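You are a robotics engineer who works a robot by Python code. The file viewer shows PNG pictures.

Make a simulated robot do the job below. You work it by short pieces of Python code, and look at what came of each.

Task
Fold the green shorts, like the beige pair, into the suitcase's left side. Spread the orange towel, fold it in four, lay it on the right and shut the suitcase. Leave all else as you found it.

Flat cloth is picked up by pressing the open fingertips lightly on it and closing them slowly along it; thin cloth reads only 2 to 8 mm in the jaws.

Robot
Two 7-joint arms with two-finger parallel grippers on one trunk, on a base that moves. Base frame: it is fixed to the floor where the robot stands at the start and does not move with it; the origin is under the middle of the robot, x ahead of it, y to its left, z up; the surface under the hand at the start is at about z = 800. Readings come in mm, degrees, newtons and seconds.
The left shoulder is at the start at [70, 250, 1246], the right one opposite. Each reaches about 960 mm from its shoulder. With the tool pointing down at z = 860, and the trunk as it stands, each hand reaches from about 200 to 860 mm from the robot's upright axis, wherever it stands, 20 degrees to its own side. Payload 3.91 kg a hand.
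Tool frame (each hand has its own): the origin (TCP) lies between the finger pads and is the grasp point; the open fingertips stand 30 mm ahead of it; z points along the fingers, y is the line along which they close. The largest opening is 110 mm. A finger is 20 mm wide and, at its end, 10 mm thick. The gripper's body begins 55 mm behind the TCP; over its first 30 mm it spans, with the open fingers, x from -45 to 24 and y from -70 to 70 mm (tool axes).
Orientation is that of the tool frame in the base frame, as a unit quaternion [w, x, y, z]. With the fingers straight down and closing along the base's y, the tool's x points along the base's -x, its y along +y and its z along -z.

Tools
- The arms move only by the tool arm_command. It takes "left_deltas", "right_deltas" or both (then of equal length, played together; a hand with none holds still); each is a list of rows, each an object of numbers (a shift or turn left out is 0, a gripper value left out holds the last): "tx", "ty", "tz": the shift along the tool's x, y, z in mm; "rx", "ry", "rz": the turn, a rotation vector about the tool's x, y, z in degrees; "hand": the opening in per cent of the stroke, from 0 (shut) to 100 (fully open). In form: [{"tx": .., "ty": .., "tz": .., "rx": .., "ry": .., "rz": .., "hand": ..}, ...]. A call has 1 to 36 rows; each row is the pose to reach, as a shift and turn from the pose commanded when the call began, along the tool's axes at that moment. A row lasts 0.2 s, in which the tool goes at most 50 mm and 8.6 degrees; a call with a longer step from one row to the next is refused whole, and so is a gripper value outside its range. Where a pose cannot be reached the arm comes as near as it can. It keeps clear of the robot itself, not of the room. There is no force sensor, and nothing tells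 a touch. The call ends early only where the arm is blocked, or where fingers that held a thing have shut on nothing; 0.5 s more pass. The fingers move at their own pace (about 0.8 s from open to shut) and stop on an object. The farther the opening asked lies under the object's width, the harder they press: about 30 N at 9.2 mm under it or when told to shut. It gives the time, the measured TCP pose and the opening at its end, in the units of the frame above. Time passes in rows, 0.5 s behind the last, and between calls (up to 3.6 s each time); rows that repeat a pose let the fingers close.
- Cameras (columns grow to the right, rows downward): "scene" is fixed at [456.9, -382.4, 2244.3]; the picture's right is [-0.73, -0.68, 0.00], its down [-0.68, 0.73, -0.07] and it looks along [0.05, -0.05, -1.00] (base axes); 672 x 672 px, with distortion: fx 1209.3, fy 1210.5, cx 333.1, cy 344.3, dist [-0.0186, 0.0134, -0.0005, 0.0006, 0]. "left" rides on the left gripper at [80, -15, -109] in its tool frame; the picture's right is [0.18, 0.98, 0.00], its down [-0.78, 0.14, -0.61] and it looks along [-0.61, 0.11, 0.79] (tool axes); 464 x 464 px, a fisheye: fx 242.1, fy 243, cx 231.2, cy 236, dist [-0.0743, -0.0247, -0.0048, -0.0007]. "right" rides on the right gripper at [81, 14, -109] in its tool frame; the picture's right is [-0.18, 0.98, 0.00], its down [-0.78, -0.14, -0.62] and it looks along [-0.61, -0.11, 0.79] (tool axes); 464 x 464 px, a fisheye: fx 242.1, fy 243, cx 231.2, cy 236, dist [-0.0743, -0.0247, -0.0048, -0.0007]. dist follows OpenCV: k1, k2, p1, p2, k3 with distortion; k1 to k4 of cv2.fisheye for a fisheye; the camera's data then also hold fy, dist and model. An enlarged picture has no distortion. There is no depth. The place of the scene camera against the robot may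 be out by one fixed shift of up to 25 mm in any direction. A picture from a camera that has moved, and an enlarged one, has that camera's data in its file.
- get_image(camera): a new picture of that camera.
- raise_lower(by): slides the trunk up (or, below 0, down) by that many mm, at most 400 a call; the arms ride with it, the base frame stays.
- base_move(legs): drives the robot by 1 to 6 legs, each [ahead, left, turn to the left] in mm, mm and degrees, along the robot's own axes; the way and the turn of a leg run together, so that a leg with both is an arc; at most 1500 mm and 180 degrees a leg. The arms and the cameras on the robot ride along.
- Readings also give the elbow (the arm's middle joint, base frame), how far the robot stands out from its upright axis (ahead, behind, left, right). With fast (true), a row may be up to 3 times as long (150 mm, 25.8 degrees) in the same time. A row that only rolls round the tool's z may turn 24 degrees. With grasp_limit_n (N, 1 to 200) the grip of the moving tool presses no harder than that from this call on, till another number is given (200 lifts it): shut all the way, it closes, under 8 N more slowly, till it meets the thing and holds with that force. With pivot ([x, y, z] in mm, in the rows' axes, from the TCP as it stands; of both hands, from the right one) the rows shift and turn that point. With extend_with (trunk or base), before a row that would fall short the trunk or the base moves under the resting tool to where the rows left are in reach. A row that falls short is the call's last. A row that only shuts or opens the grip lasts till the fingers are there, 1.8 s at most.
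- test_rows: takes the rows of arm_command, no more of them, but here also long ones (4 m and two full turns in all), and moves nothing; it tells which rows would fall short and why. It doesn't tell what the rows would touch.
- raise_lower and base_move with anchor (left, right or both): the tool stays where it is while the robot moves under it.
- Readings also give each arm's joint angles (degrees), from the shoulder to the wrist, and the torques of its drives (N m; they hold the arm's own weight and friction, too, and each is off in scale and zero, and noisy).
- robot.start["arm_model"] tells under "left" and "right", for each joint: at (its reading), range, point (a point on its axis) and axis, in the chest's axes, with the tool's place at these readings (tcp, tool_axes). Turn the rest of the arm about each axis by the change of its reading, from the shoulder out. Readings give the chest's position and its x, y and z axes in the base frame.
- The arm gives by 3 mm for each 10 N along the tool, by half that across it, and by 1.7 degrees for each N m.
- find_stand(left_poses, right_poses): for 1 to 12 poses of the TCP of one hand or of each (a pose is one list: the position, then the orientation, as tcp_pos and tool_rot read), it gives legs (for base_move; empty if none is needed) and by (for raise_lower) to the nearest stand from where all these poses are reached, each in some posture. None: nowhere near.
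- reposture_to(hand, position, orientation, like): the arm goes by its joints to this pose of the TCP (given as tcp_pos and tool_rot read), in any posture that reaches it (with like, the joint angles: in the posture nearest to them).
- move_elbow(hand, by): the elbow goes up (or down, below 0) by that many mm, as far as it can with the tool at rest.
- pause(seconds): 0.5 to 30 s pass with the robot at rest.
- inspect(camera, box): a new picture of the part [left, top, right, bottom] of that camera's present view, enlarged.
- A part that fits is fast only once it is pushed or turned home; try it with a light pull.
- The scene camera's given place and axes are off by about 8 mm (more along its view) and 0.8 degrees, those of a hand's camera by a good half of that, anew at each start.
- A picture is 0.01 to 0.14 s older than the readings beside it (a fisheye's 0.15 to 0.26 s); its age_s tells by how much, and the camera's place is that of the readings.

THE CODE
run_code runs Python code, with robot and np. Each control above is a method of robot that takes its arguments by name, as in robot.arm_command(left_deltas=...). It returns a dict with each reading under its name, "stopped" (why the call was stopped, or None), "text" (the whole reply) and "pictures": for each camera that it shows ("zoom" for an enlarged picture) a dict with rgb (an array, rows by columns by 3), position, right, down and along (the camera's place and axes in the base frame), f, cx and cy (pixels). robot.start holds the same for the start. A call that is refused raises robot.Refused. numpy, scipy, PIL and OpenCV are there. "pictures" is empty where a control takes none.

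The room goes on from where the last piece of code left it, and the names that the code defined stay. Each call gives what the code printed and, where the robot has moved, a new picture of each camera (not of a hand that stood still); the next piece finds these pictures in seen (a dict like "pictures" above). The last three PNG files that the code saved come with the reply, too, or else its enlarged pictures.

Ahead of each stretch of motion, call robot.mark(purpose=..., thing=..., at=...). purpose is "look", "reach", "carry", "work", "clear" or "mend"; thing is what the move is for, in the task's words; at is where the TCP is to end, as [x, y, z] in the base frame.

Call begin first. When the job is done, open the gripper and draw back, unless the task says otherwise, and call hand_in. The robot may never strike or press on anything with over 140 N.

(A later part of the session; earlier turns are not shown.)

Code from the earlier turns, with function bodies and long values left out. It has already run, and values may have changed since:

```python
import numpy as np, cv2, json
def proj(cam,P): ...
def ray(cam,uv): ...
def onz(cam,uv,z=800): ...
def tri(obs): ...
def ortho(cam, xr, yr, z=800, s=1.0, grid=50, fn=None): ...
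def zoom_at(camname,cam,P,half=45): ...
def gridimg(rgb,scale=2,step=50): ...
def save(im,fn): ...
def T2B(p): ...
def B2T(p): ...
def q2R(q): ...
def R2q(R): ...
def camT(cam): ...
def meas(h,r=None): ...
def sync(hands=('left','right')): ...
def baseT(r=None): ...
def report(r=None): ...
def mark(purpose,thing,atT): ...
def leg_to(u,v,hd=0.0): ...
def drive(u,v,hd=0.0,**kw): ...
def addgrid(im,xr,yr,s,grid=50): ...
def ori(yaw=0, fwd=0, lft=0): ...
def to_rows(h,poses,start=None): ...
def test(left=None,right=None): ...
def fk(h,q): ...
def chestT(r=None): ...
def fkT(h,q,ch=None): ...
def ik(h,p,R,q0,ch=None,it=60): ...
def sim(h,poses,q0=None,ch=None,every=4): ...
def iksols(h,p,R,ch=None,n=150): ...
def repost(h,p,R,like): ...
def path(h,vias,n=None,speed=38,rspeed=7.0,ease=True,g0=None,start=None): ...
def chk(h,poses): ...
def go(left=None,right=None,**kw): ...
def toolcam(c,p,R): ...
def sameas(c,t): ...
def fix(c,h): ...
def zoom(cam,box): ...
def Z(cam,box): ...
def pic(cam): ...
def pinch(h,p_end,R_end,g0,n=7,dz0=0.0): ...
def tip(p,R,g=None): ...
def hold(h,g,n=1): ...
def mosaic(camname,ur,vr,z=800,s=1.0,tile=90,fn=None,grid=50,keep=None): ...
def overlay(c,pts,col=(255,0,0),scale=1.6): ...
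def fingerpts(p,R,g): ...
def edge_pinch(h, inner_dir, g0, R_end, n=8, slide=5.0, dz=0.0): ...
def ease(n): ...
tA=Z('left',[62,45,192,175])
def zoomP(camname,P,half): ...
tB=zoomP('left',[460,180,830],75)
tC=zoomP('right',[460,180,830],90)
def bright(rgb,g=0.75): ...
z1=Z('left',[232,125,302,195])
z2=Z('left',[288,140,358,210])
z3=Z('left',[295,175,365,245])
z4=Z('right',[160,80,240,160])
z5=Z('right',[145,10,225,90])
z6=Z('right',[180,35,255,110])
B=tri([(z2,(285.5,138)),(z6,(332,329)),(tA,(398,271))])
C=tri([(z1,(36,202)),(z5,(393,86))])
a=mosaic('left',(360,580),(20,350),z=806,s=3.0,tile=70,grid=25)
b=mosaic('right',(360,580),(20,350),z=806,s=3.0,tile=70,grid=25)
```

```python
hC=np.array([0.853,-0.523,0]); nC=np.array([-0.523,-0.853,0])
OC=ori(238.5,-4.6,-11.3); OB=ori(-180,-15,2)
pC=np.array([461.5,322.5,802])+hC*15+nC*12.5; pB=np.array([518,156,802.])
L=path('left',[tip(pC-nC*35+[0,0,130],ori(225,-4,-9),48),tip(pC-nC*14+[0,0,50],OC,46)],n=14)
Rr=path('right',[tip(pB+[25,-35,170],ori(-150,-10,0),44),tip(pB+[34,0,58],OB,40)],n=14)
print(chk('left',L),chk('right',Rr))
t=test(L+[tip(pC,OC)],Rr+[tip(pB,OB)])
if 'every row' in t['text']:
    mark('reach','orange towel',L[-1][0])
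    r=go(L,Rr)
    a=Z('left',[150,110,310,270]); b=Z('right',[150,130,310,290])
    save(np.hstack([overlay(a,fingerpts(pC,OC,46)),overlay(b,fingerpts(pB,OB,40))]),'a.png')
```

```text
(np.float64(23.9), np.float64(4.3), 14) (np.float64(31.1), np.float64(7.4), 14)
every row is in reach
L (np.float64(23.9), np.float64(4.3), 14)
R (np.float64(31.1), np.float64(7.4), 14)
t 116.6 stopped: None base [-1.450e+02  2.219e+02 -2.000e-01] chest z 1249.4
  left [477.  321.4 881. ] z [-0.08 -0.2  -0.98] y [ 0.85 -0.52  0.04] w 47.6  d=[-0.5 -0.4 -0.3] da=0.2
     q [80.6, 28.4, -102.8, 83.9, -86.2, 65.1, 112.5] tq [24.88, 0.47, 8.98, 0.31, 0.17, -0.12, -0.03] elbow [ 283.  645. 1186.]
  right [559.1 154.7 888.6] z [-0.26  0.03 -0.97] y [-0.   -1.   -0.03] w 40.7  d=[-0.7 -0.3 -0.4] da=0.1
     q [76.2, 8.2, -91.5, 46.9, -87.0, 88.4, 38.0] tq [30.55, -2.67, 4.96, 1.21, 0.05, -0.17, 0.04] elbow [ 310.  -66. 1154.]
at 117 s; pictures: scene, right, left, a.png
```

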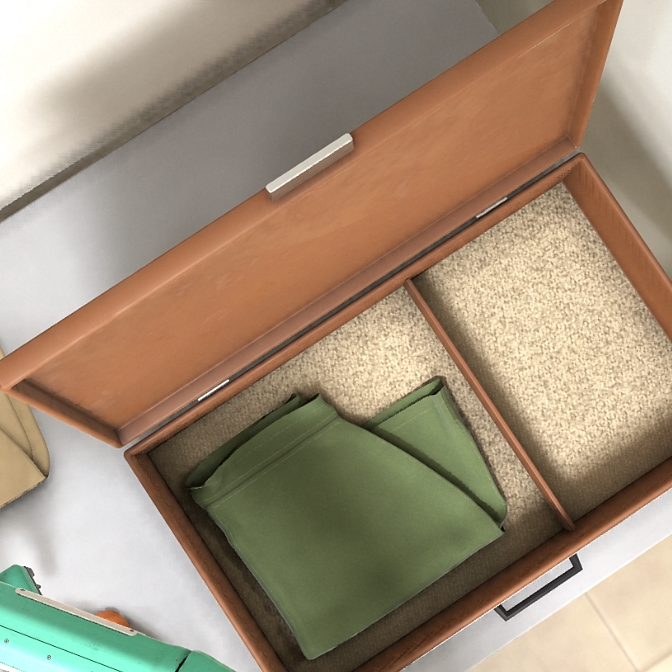

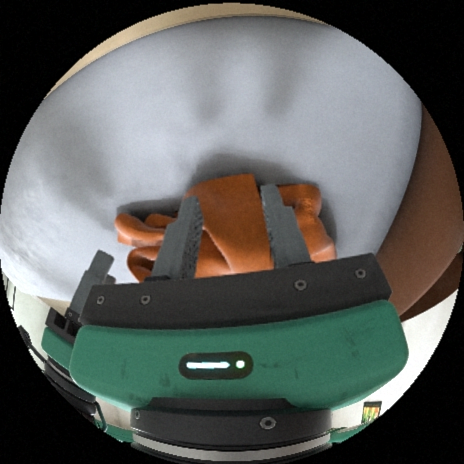

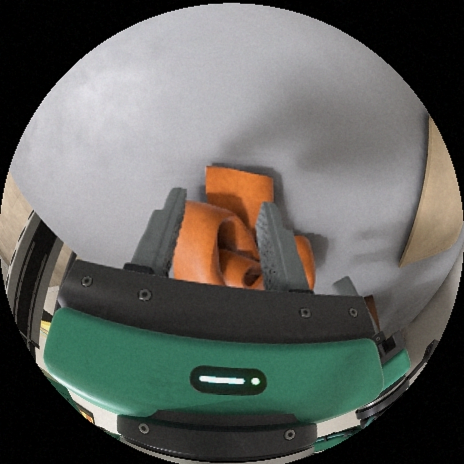

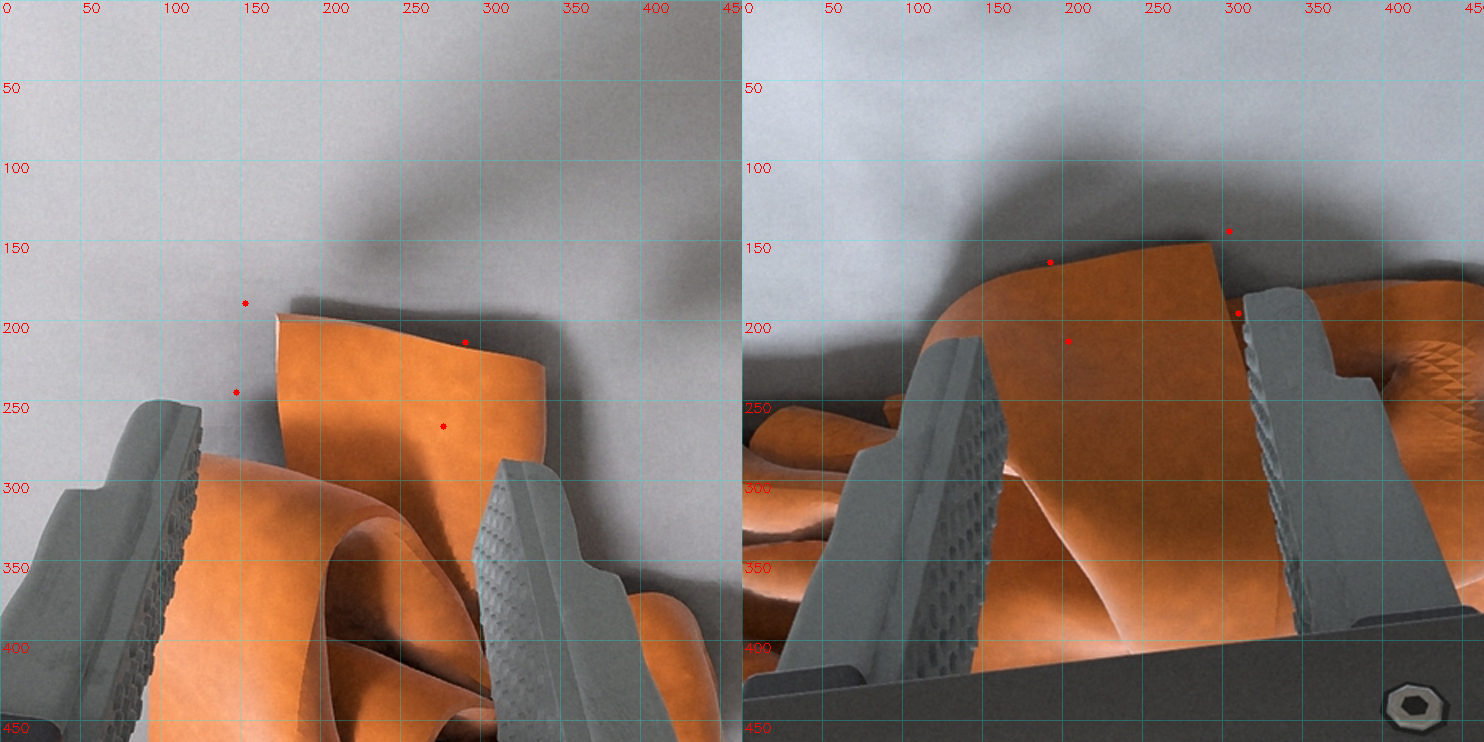

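```python
zc_,zb_=a,b
print('B',tri([(zb_,(294,152)),(z6,(332,329))]),tri([(zb_,(294,152)),(z2,(285.5,138))]))
print('C',tri([(zc_,(173,196)),(z1,(36,202))]),'hump',tri([(zc_,(340,228)),(z1,(185,83))]))
# hem from B upward: intersect rays of this view with the curve seen in the earlier right view
def curve_match(c1,pts1,c2,poly2):
    poly2=np.array(poly2,float); out=[]
    dense=np.vstack([np.linspace(poly2[i],poly2[i+1],20) for i in range(len(poly2)-1)])
    for p in pts1:
        best=min(((tri([(c1,p),(c2,q)])) for q in dense),key=lambda t:t[1][0]); out.append(best)
    return out
for o in curve_match(z6,[(322,334),(313,339),(304,350),(285,358),(250,363),(200,366)],z2,[(285.5,138),(283,163),(290,182),(308,210),(319,250),(322,275),(318,320),(295,353),(262,395),(235,440),(196,462)]): print(o)
print('far hem',[o for o in curve_match(zb_,[(240,158),(190,167),(150,180),(125,198)],z6,[(332,329),(326,280),(320,240),(316,200),(308,170),(295,158),(260,128),(217,103)])])
mosaic('left',(430,530),(270,350),z=803,s=6,tile=200,grid=10,fn='a.png')
```

```text
B (array([532.2, 140. , 807.9]), array([0.2, 0.2])) (array([525.4, 140.7, 797.9]), array([1.3, 1.3]))
C (array([459.9, 323.1, 805.2]), array([0.5, 0.5])) hump (array([506.9, 294.7, 808.8]), array([0.4, 0.4]))
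(array([526.6, 139.4, 793.9]), array([0.9, 0.9]))
(array([522.5, 138. , 794.4]), array([0., 0.]))
(array([517.1, 134.4, 794.6]), array([0., 0.]))
(array([506.9, 133.8, 836.8]), array([0., 0.]))
(array([491.6, 135.6, 867. ]), array([0., 0.]))
(array([470.4, 138.9, 874.4]), array([0., 0.]))
far hem [(array([532.3, 158.1, 806.8]), array([0.1, 0.1])), (array([531.8, 175.4, 806.9]), array([0.1, 0.1])), (array([531.4, 189.8, 810.1]), array([0.1, 0.1])), (array([526.8, 200. , 812. ]), array([0., 0.]))]
at 117 s; pictures: a.png
```

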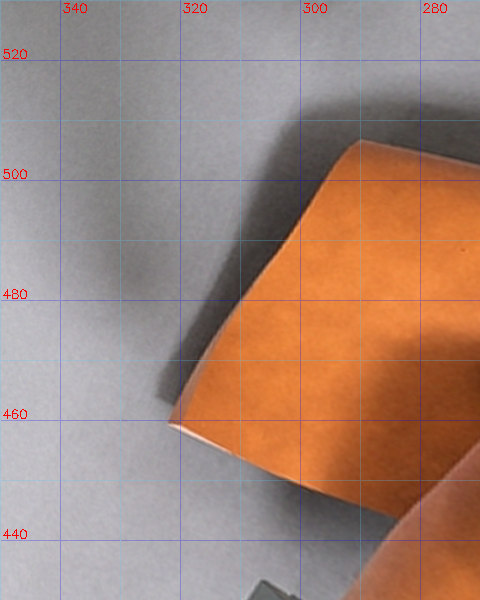

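```python
pC=np.array([460.5,322.5,802.5])+hC*16+nC*14; pB=np.array([520,154,803.])
L=path('left',[tip(pC-nC*5+[0,0,16],OC,46),tip(pC,OC,46)],n=7)
Rr=path('right',[tip(pB+[10,0,20],OB,41),tip(pB,OB,41)],n=7)
mark('reach','orange towel',L[-1][0])
r=go(L,Rr)
a=Z('left',[150,120,310,280]); b=Z('right',[150,120,310,280])
save(np.hstack([gridimg(a['rgb'],1.6),gridimg(b['rgb'],1.6)]),'a.png')
```

```text
L (np.float64(9.9), np.float64(0.0), 7)
R (np.float64(12.5), np.float64(0.0), 7)
t 118.4 stopped: None base [-1.449e+02  2.219e+02 -2.000e-01] chest z 1249.7
  left [469.3 307.7 833.9] z [-0.07 -0.2  -0.98] y [ 0.86 -0.52  0.04] w 47.6  d=[ 0.1 -0.4  2.1] da=0.5
     q [76.6, 25.8, -104.0, 81.0, -88.9, 61.4, 113.0] tq [21.75, -0.06, 6.98, 0.69, 0.14, -0.13, -0.03] elbow [ 284.  629. 1160.]
  right [528.7 152.6 834.9] z [-0.25  0.03 -0.97] y [-0.   -1.   -0.03] w 40.7  d=[ 0.9 -0.3  2.9] da=0.4
     q [72.0, 10.7, -93.1, 52.2, -89.1, 83.6, 40.8] tq [24.63, -3.73, 3.01, 1.46, 0.14, 0.19, 0.09] elbow [ 300.  -83. 1126.]
at 118 s; pictures: scene, right, left, a.png
```

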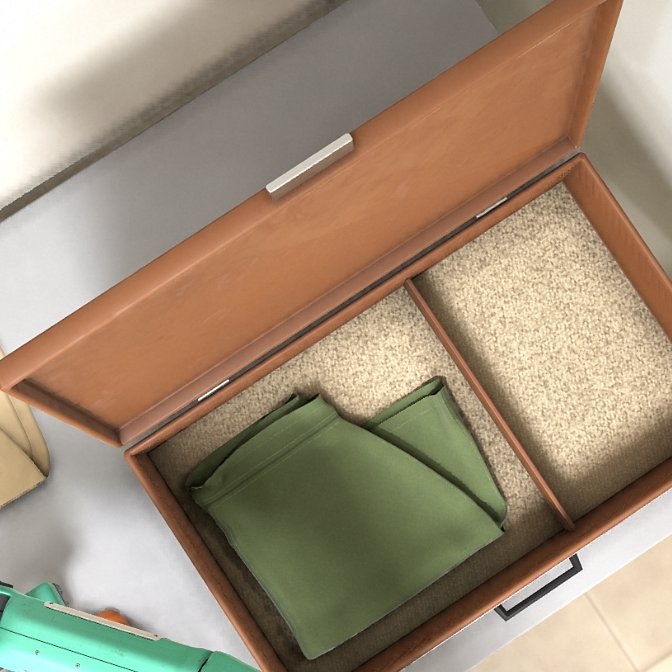

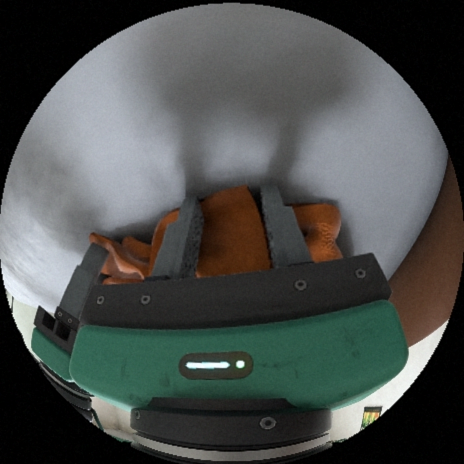

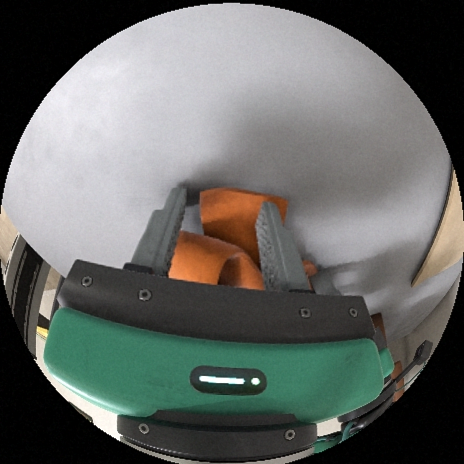

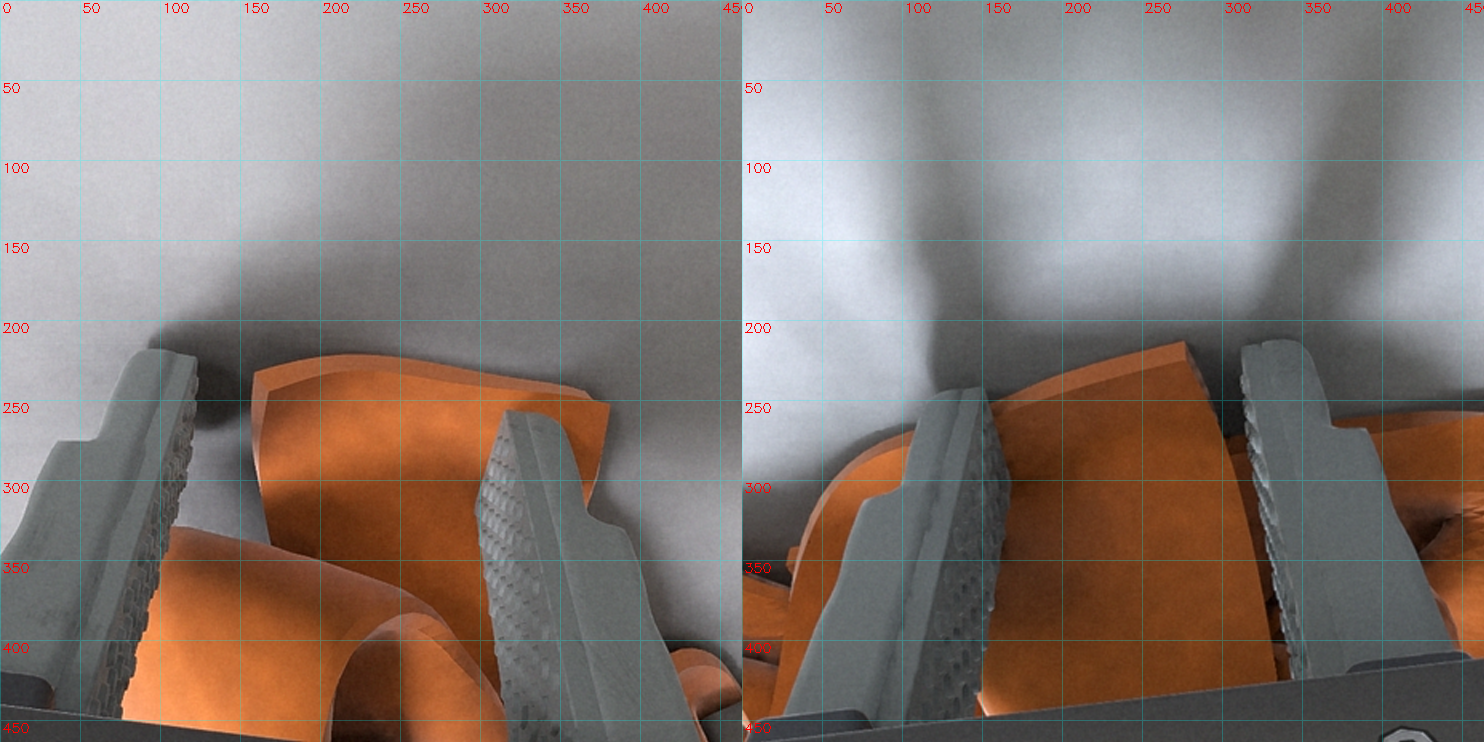

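```python
L=edge_pinch('left',hC,47,OC,n=7,slide=6,dz=-0.5); Rr=edge_pinch('right',[0,1,0],41,OB,n=7,slide=6,dz=0)
Rr=[(p+np.array([-3.0,0,0])*min(1,(i+1)/3),R,g) for i,(p,R,g) in enumerate(Rr)]
mark('work','orange towel',L[-1][0])
r=go(L,Rr)
a=Z('left',[150,120,310,280]); b=Z('right',[150,120,310,280])
save(np.hstack([gridimg(a['rgb'],1.6),gridimg(b['rgb'],1.6)]),'a.png')
```

```text
L (np.float64(1.9), np.float64(0.0), 9)
R (np.float64(1.7), 0, 9)
t 120.3 stopped: None base [-1.450e+02  2.219e+02 -2.000e-01] chest z 1249.4
  left [480.1 300.8 834.6] z [-0.08 -0.2  -0.98] y [ 0.85 -0.52  0.04] w 6.7  d=[-0.2 -0.6  2.6] da=0.3
     q [76.4, 24.2, -103.3, 77.9, -87.6, 62.2, 111.1] tq [21.54, -0.49, 7.18, -0.37, -0.07, -0.23, -0.11] elbow [ 288.  618. 1157.]
  right [524.7 161.7 834.8] z [-0.26  0.04 -0.97] y [-0.01 -1.   -0.04] w 6.2  d=[-0.2 -1.2  2.3] da=0.2
     q [71.8, 9.9, -93.1, 52.2, -89.0, 83.6, 41.8] tq [25.89, -4.72, 4.19, 1.1, 0.15, -0.32, 0.05] elbow [ 300.  -78. 1125.]
at 120 s; pictures: scene, right, left, a.png
```

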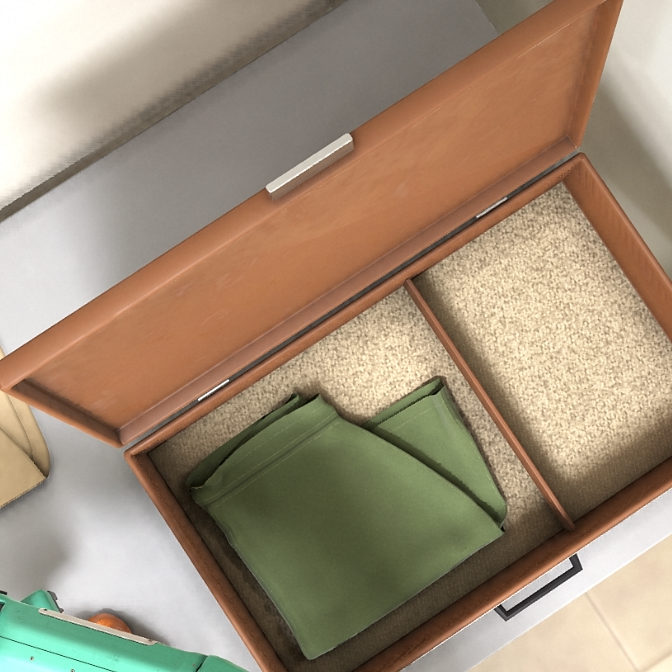

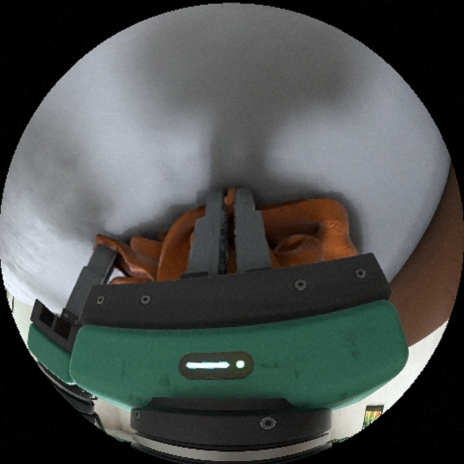

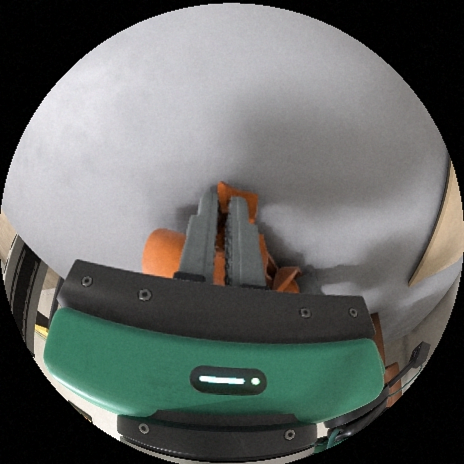

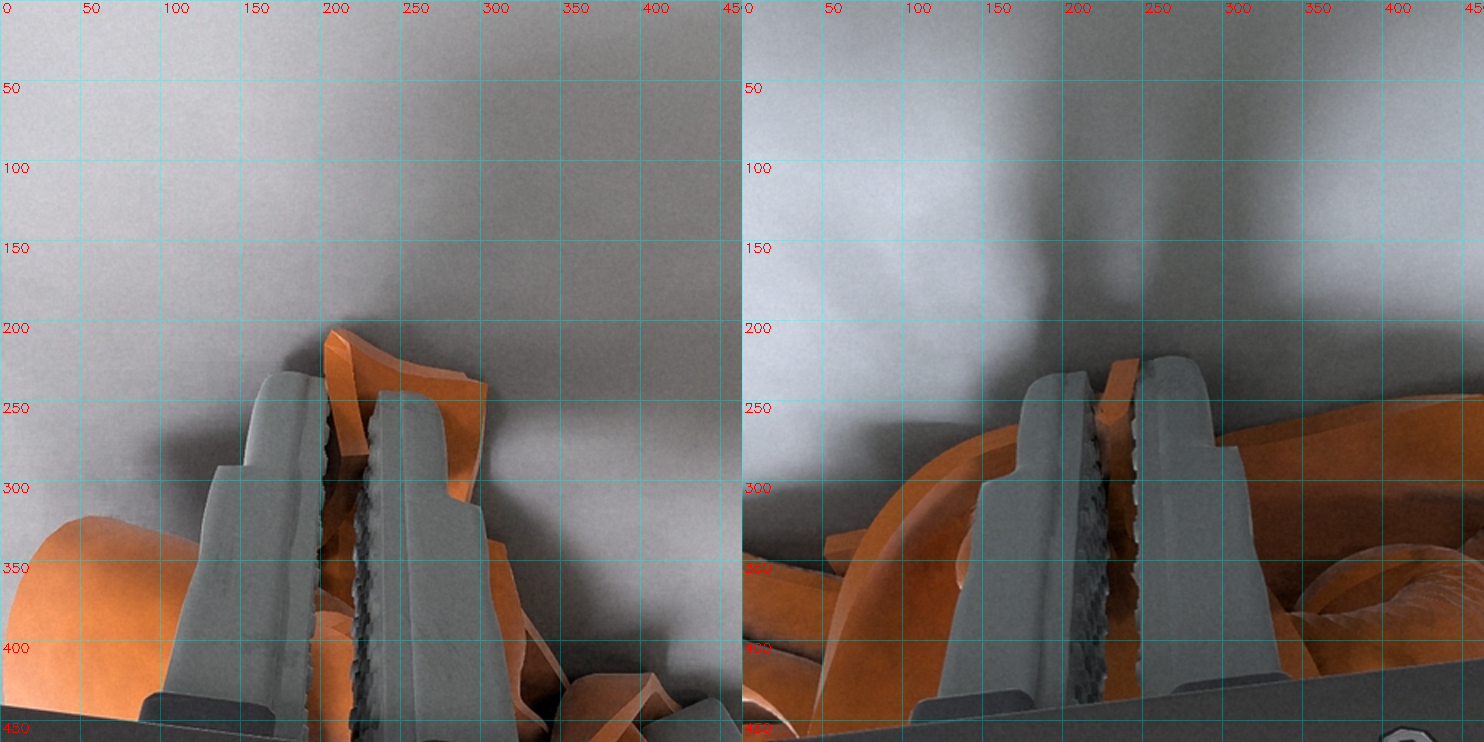

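```python
L=path('left',[tip([478,330,900],ori(228,-4,-8)),tip([470,430,1080],ori(200,0,-3)),tip([460,480,1220],ori(180,0,0))],n=16)
Rr=path('right',[tip([505,155,900],ori(-180,-12,2)),tip([475,145,1080],ori(-180,-4,0)),tip([460,140,1220],ori(-180,0,0))],n=16)
t=test(L,Rr)
if 'every row' in t['text']:
    mark('work','orange towel',L[-1][0])
    r=go(L,Rr)
```

```text
every row is in reach
L (np.float64(32.3), np.float64(4.5), 16)
R (np.float64(29.7), np.float64(1.3), 16)
t 124.7 stopped: None base [-1.450e+02  2.219e+02 -2.000e-01] chest z 1248.2
  left [ 458.8  479.4 1249.4] z [ 0.   -0.01 -1.  ] y [ 0.   -1.    0.01] w 5.8  d=[-1.2 -0.6 -0.6] da=0.4
     q [112.0, 45.0, -92.4, 92.6, -73.7, 101.9, 49.5] tq [21.54, -2.86, 9.29, -2.68, 0.02, -0.02, -0.09] elbow [ 204.  741. 1359.]
  right [ 459.2  139.7 1248.9] z [-0.  0. -1.] y [-0. -1. -0.] w 6.2  d=[-0.8 -0.3 -1.1] da=0.4
     q [106.5, 24.6, -84.8, 86.7, -75.4, 102.4, 64.2] tq [25.92, -2.46, 7.36, -1.55, -0.07, -0.27, 0.11] elbow [ 278. -177. 1356.]
at 125 s; pictures: scene, right, left
```

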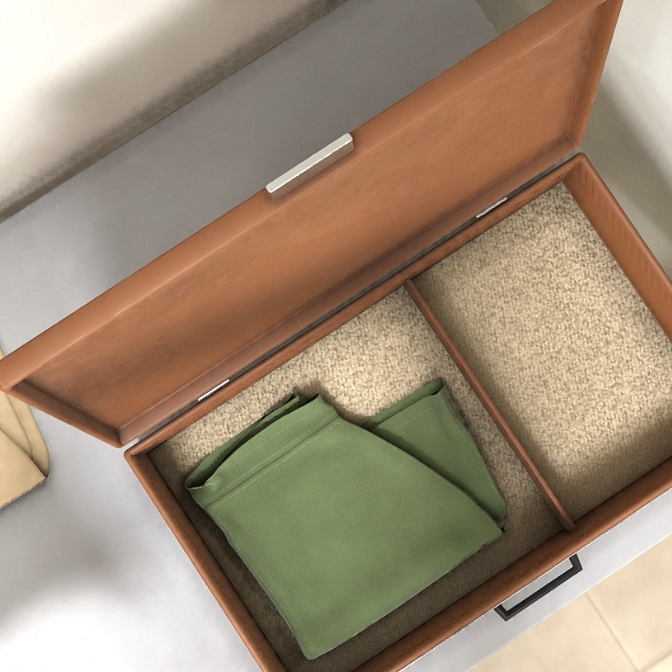

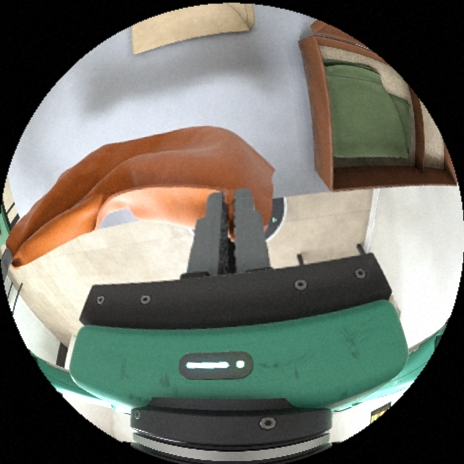

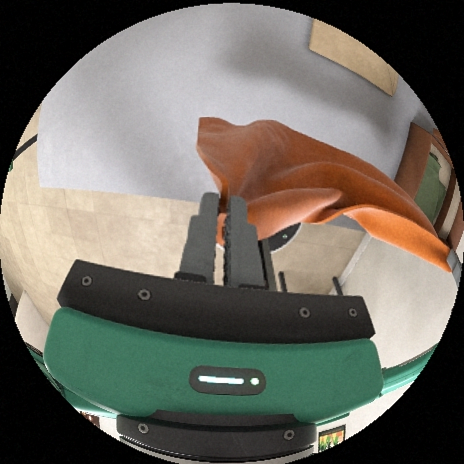

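```python
cl=pic('left');cr=pic('right')
def vplane(cam,u,vr,zr,s=1.5):
    zs=np.arange(zr[1],zr[0],-1/s); vs=np.arange(vr[1],vr[0],-1/s)
    Zz,V=np.meshgrid(zs,vs,indexing='ij')
    uv=proj(cam,np.stack([np.full_like(V,u),V,Zz],-1)).astype(np.float32)
    return addgrid(cv2.remap(cam['rgb'],uv[...,0],uv[...,1],cv2.INTER_CUBIC),zr,vr,s)
save(np.hstack([vplane(cl,460,(50,570),(800,1260)),vplane(cr,460,(50,570),(800,1260))]),'a.png')
save(np.hstack([gridimg(bright(cl['rgb']),1.8),gridimg(bright(cr['rgb']),1.8)]),'b.png')
a=Z('left',[260,130,400,270]); b=Z('right',[50,120,190,260])
save(np.hstack([gridimg(bright(a['rgb']),1.8),gridimg(bright(b['rgb']),1.8)]),'c.png')
```

```text
at 128 s; pictures: a.png, b.png, c.png
```

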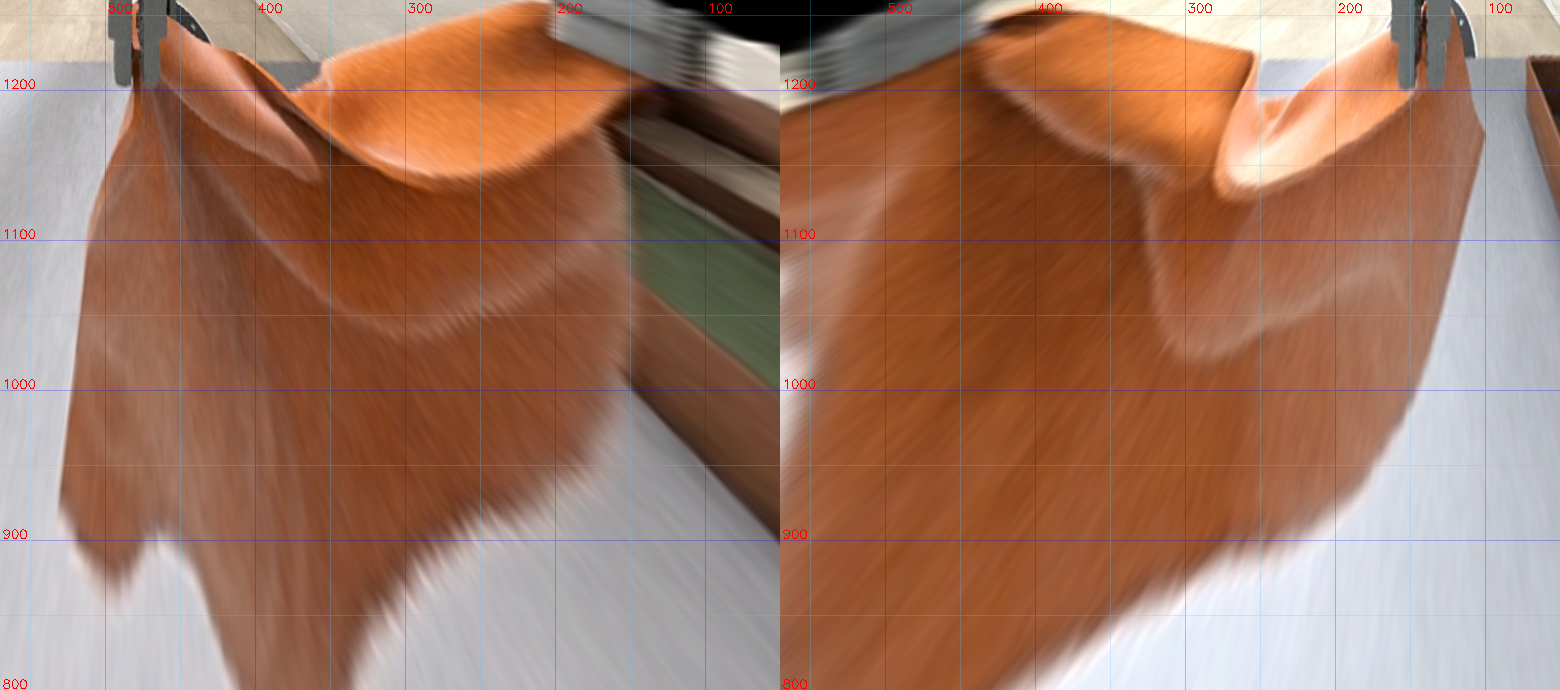

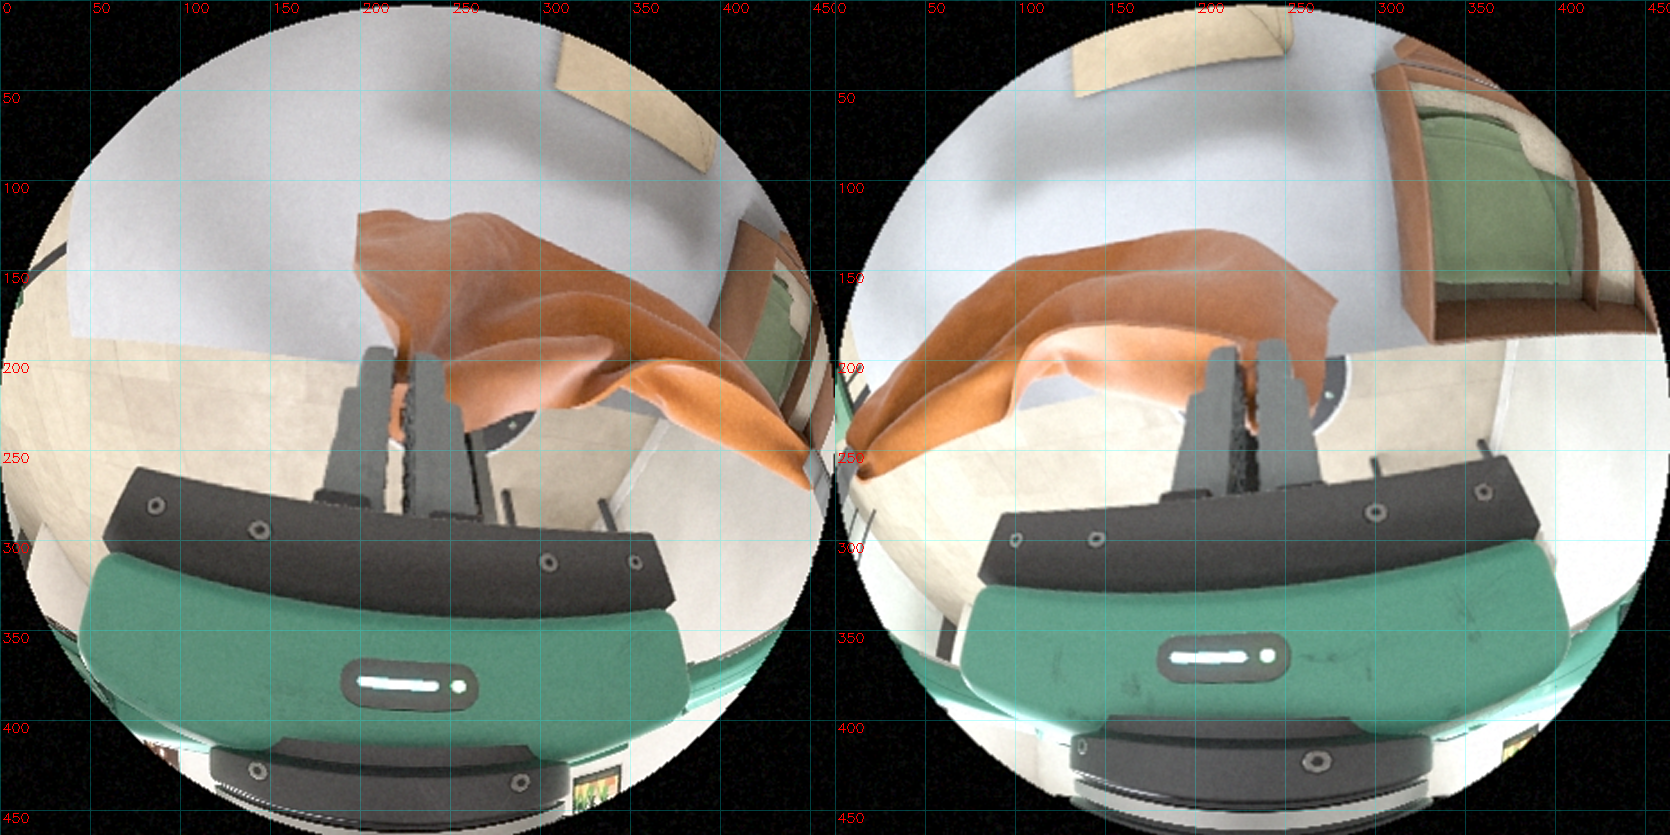

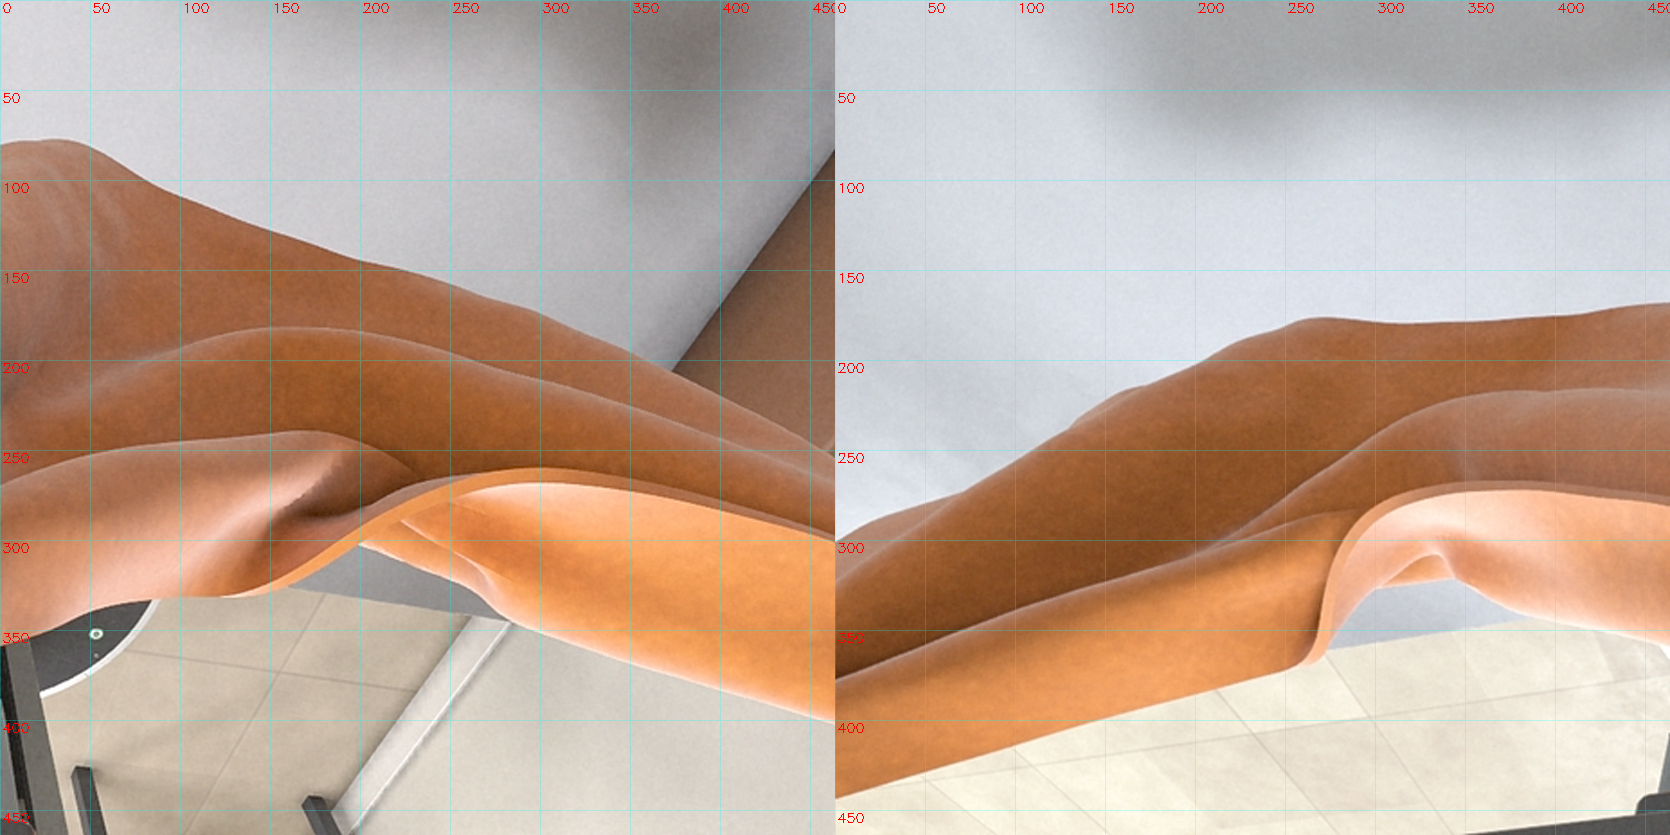

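```python
mark('carry','orange towel',[455,810,1249])
r=drive(-150,600,0)
L=path('left',[tip([330,805,1190],ori(180,0,0))],n=8)
Rr=path('right',[tip([330,405,1190],ori(-180,0,0))],n=8)
t=test(L,Rr)
if 'every row' in t['text']:
    mark('work','orange towel',L[-1][0])
    r=go(L,Rr)
    cl=pic('left');cr=pic('right')
    save(np.hstack([vplane(cl,330,(340,870),(800,1230)),vplane(cr,330,(340,870),(800,1230))]),'a.png')
```

```text
leg [-5.7, 378.1, 0.2]
t 130.9 stopped: None base [-1.506e+02  6.015e+02  3.000e-01] chest z 1248.0
  left [ 453.3  862.2 1249. ] z [ 0.   -0.01 -1.  ] y [ 0.01 -1.    0.01] w 5.8  d=[0. 0. 0.] da=0.0
     q [111.9, 44.9, -92.4, 92.6, -73.7, 101.9, 49.6] tq [21.16, -3.7, 9.32, -2.79, 0.02, -0.04, -0.11] elbow [ 197. 1121. 1359.]
  right [ 455.5  523.  1249.3] z [ 0. -0. -1.] y [ 0.01 -1.    0.  ] w 6.0  d=[0. 0. 0.] da=0.0
     q [106.7, 24.6, -84.9, 86.9, -75.7, 102.4, 64.3] tq [26.24, -2.78, 7.46, -1.94, -0.12, -0.23, 0.08] elbow [ 277.  205. 1357.]
every row is in reach
L (np.float64(22.2), np.float64(0.1), 8)
R (np.float64(28.0), np.float64(0.1), 8)
t 134.0 stopped: None base [-1.507e+02  6.015e+02  3.000e-01] chest z 1247.6
  left [ 330.3  803.9 1220.6] z [ 0. -0. -1.] y [-0. -1.  0.] w 5.8  d=[ 0.3 -1.1  0.6] da=0.3
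     q [113.0, 48.6, -91.0, 116.6, -69.2, 97.3, 69.2] tq [17.48, -3.19, 8.21, -3.52, -0.01, -0.01, -0.12] elbow [ 178. 1140. 1357.]
  right [ 329.4  404.4 1220.2] z [ 0.  0. -1.] y [-0. -1. -0.] w 6.2  d=[-0.6 -0.6  0.2] da=0.4
     q [105.6, 48.1, -82.1, 116.7, -71.7, 102.1, 71.7] tq [20.44, -5.24, 7.01, -2.32, -0.05, -0.14, 0.09] elbow [ 191.   68. 1326.]
at 135 s; pictures: scene, right, left, a.png
```

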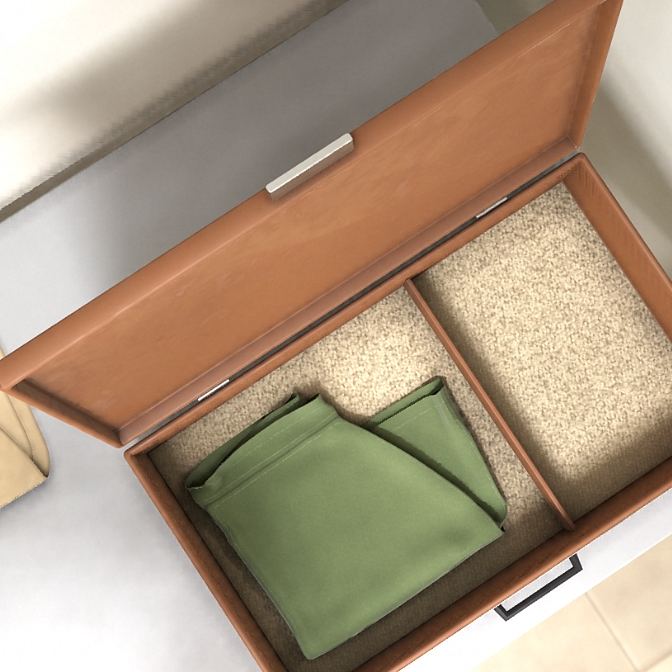

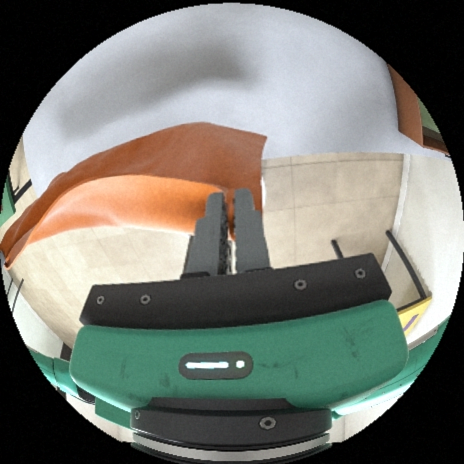

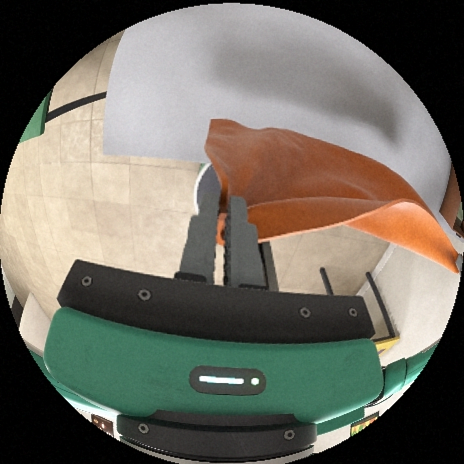

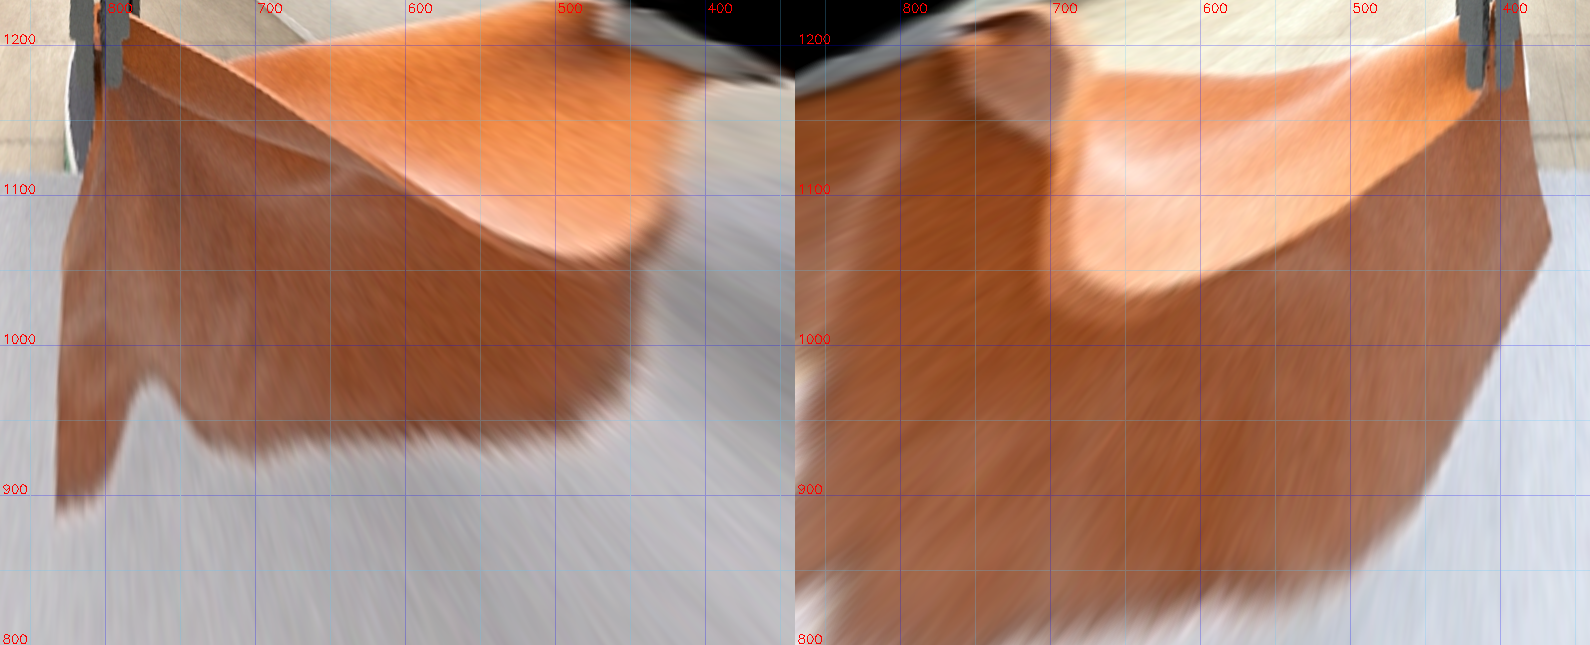

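```python
a=Z('left',[245,150,365,270]); a2=Z('left',[345,170,445,270]); b=Z('right',[110,130,230,250]); b2=Z('right',[20,160,120,260])
save(np.hstack([gridimg(bright(a['rgb']),1.8),gridimg(bright(a2['rgb']),1.8)]),'a.png')
save(np.hstack([gridimg(bright(b2['rgb']),1.8),gridimg(bright(b['rgb']),1.8)]),'b.png')
polyL=[(262,239),(290,235),(320,229),(345,222),(365,212),(385,202),(400,200),(415,205),(430,218),(445,238),(455,258)]
polyR=[(222,189),(200,183),(170,177),(140,175),(115,176),(95,180),(75,189),(60,200),(45,215),(35,228),(25,245)]
# epipolar angle of each sample
def epi(cam,uv,other):
    d=ray(cam,uv); return np.degrees(np.arctan2(d[0],-d[2]))
print([round(epi(cl,p,cr),1) for p in polyL]); print([round(epi(cr,p,cl),1) for p in polyR])
for o in curve_match(cl,polyL,cr,polyR): print(o)
```

```text
[np.float64(-37.1), np.float64(-35.1), np.float64(-32.4), np.float64(-29.2), np.float64(-25.0), np.float64(-20.2), np.float64(-17.8), np.float64(-17.1), np.float64(-19.1), np.float64(-24.2), np.float64(-32.0)]
[np.float64(-26.0), np.float64(-23.7), np.float64(-20.7), np.float64(-18.2), np.float64(-16.5), np.float64(-15.6), np.float64(-15.8), np.float64(-17.2), np.float64(-19.9), np.float64(-23.1), np.float64(-28.3)]
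(array([ 294.8,  761. , 1147.4]), array([14.8, 14.8]))
(array([ 304. ,  739.4, 1155.4]), array([10.3, 10.3]))
(array([ 314.5,  716.9, 1163.6]), array([5., 5.]))
(array([ 324. ,  697.5, 1169.1]), array([0.1, 0.1]))
(array([222.5, 470.2, 920.9]), array([0.2, 0.2]))
(array([ 298.9,  519.5, 1020.8]), array([0.1, 0.1]))
(array([ 330.6,  540.2, 1074.1]), array([0.1, 0.1]))
(array([ 343.7,  536. , 1106.1]), array([0., 0.]))
(array([ 340.2,  495.7, 1119.8]), array([0.1, 0.1]))
(array([ 328.7,  437.2, 1141.5]), array([0., 0.]))
(array([ 358. ,  570.3, 1237.4]), array([1.6, 1.6]))
at 139 s; pictures: a.png, b.png
```

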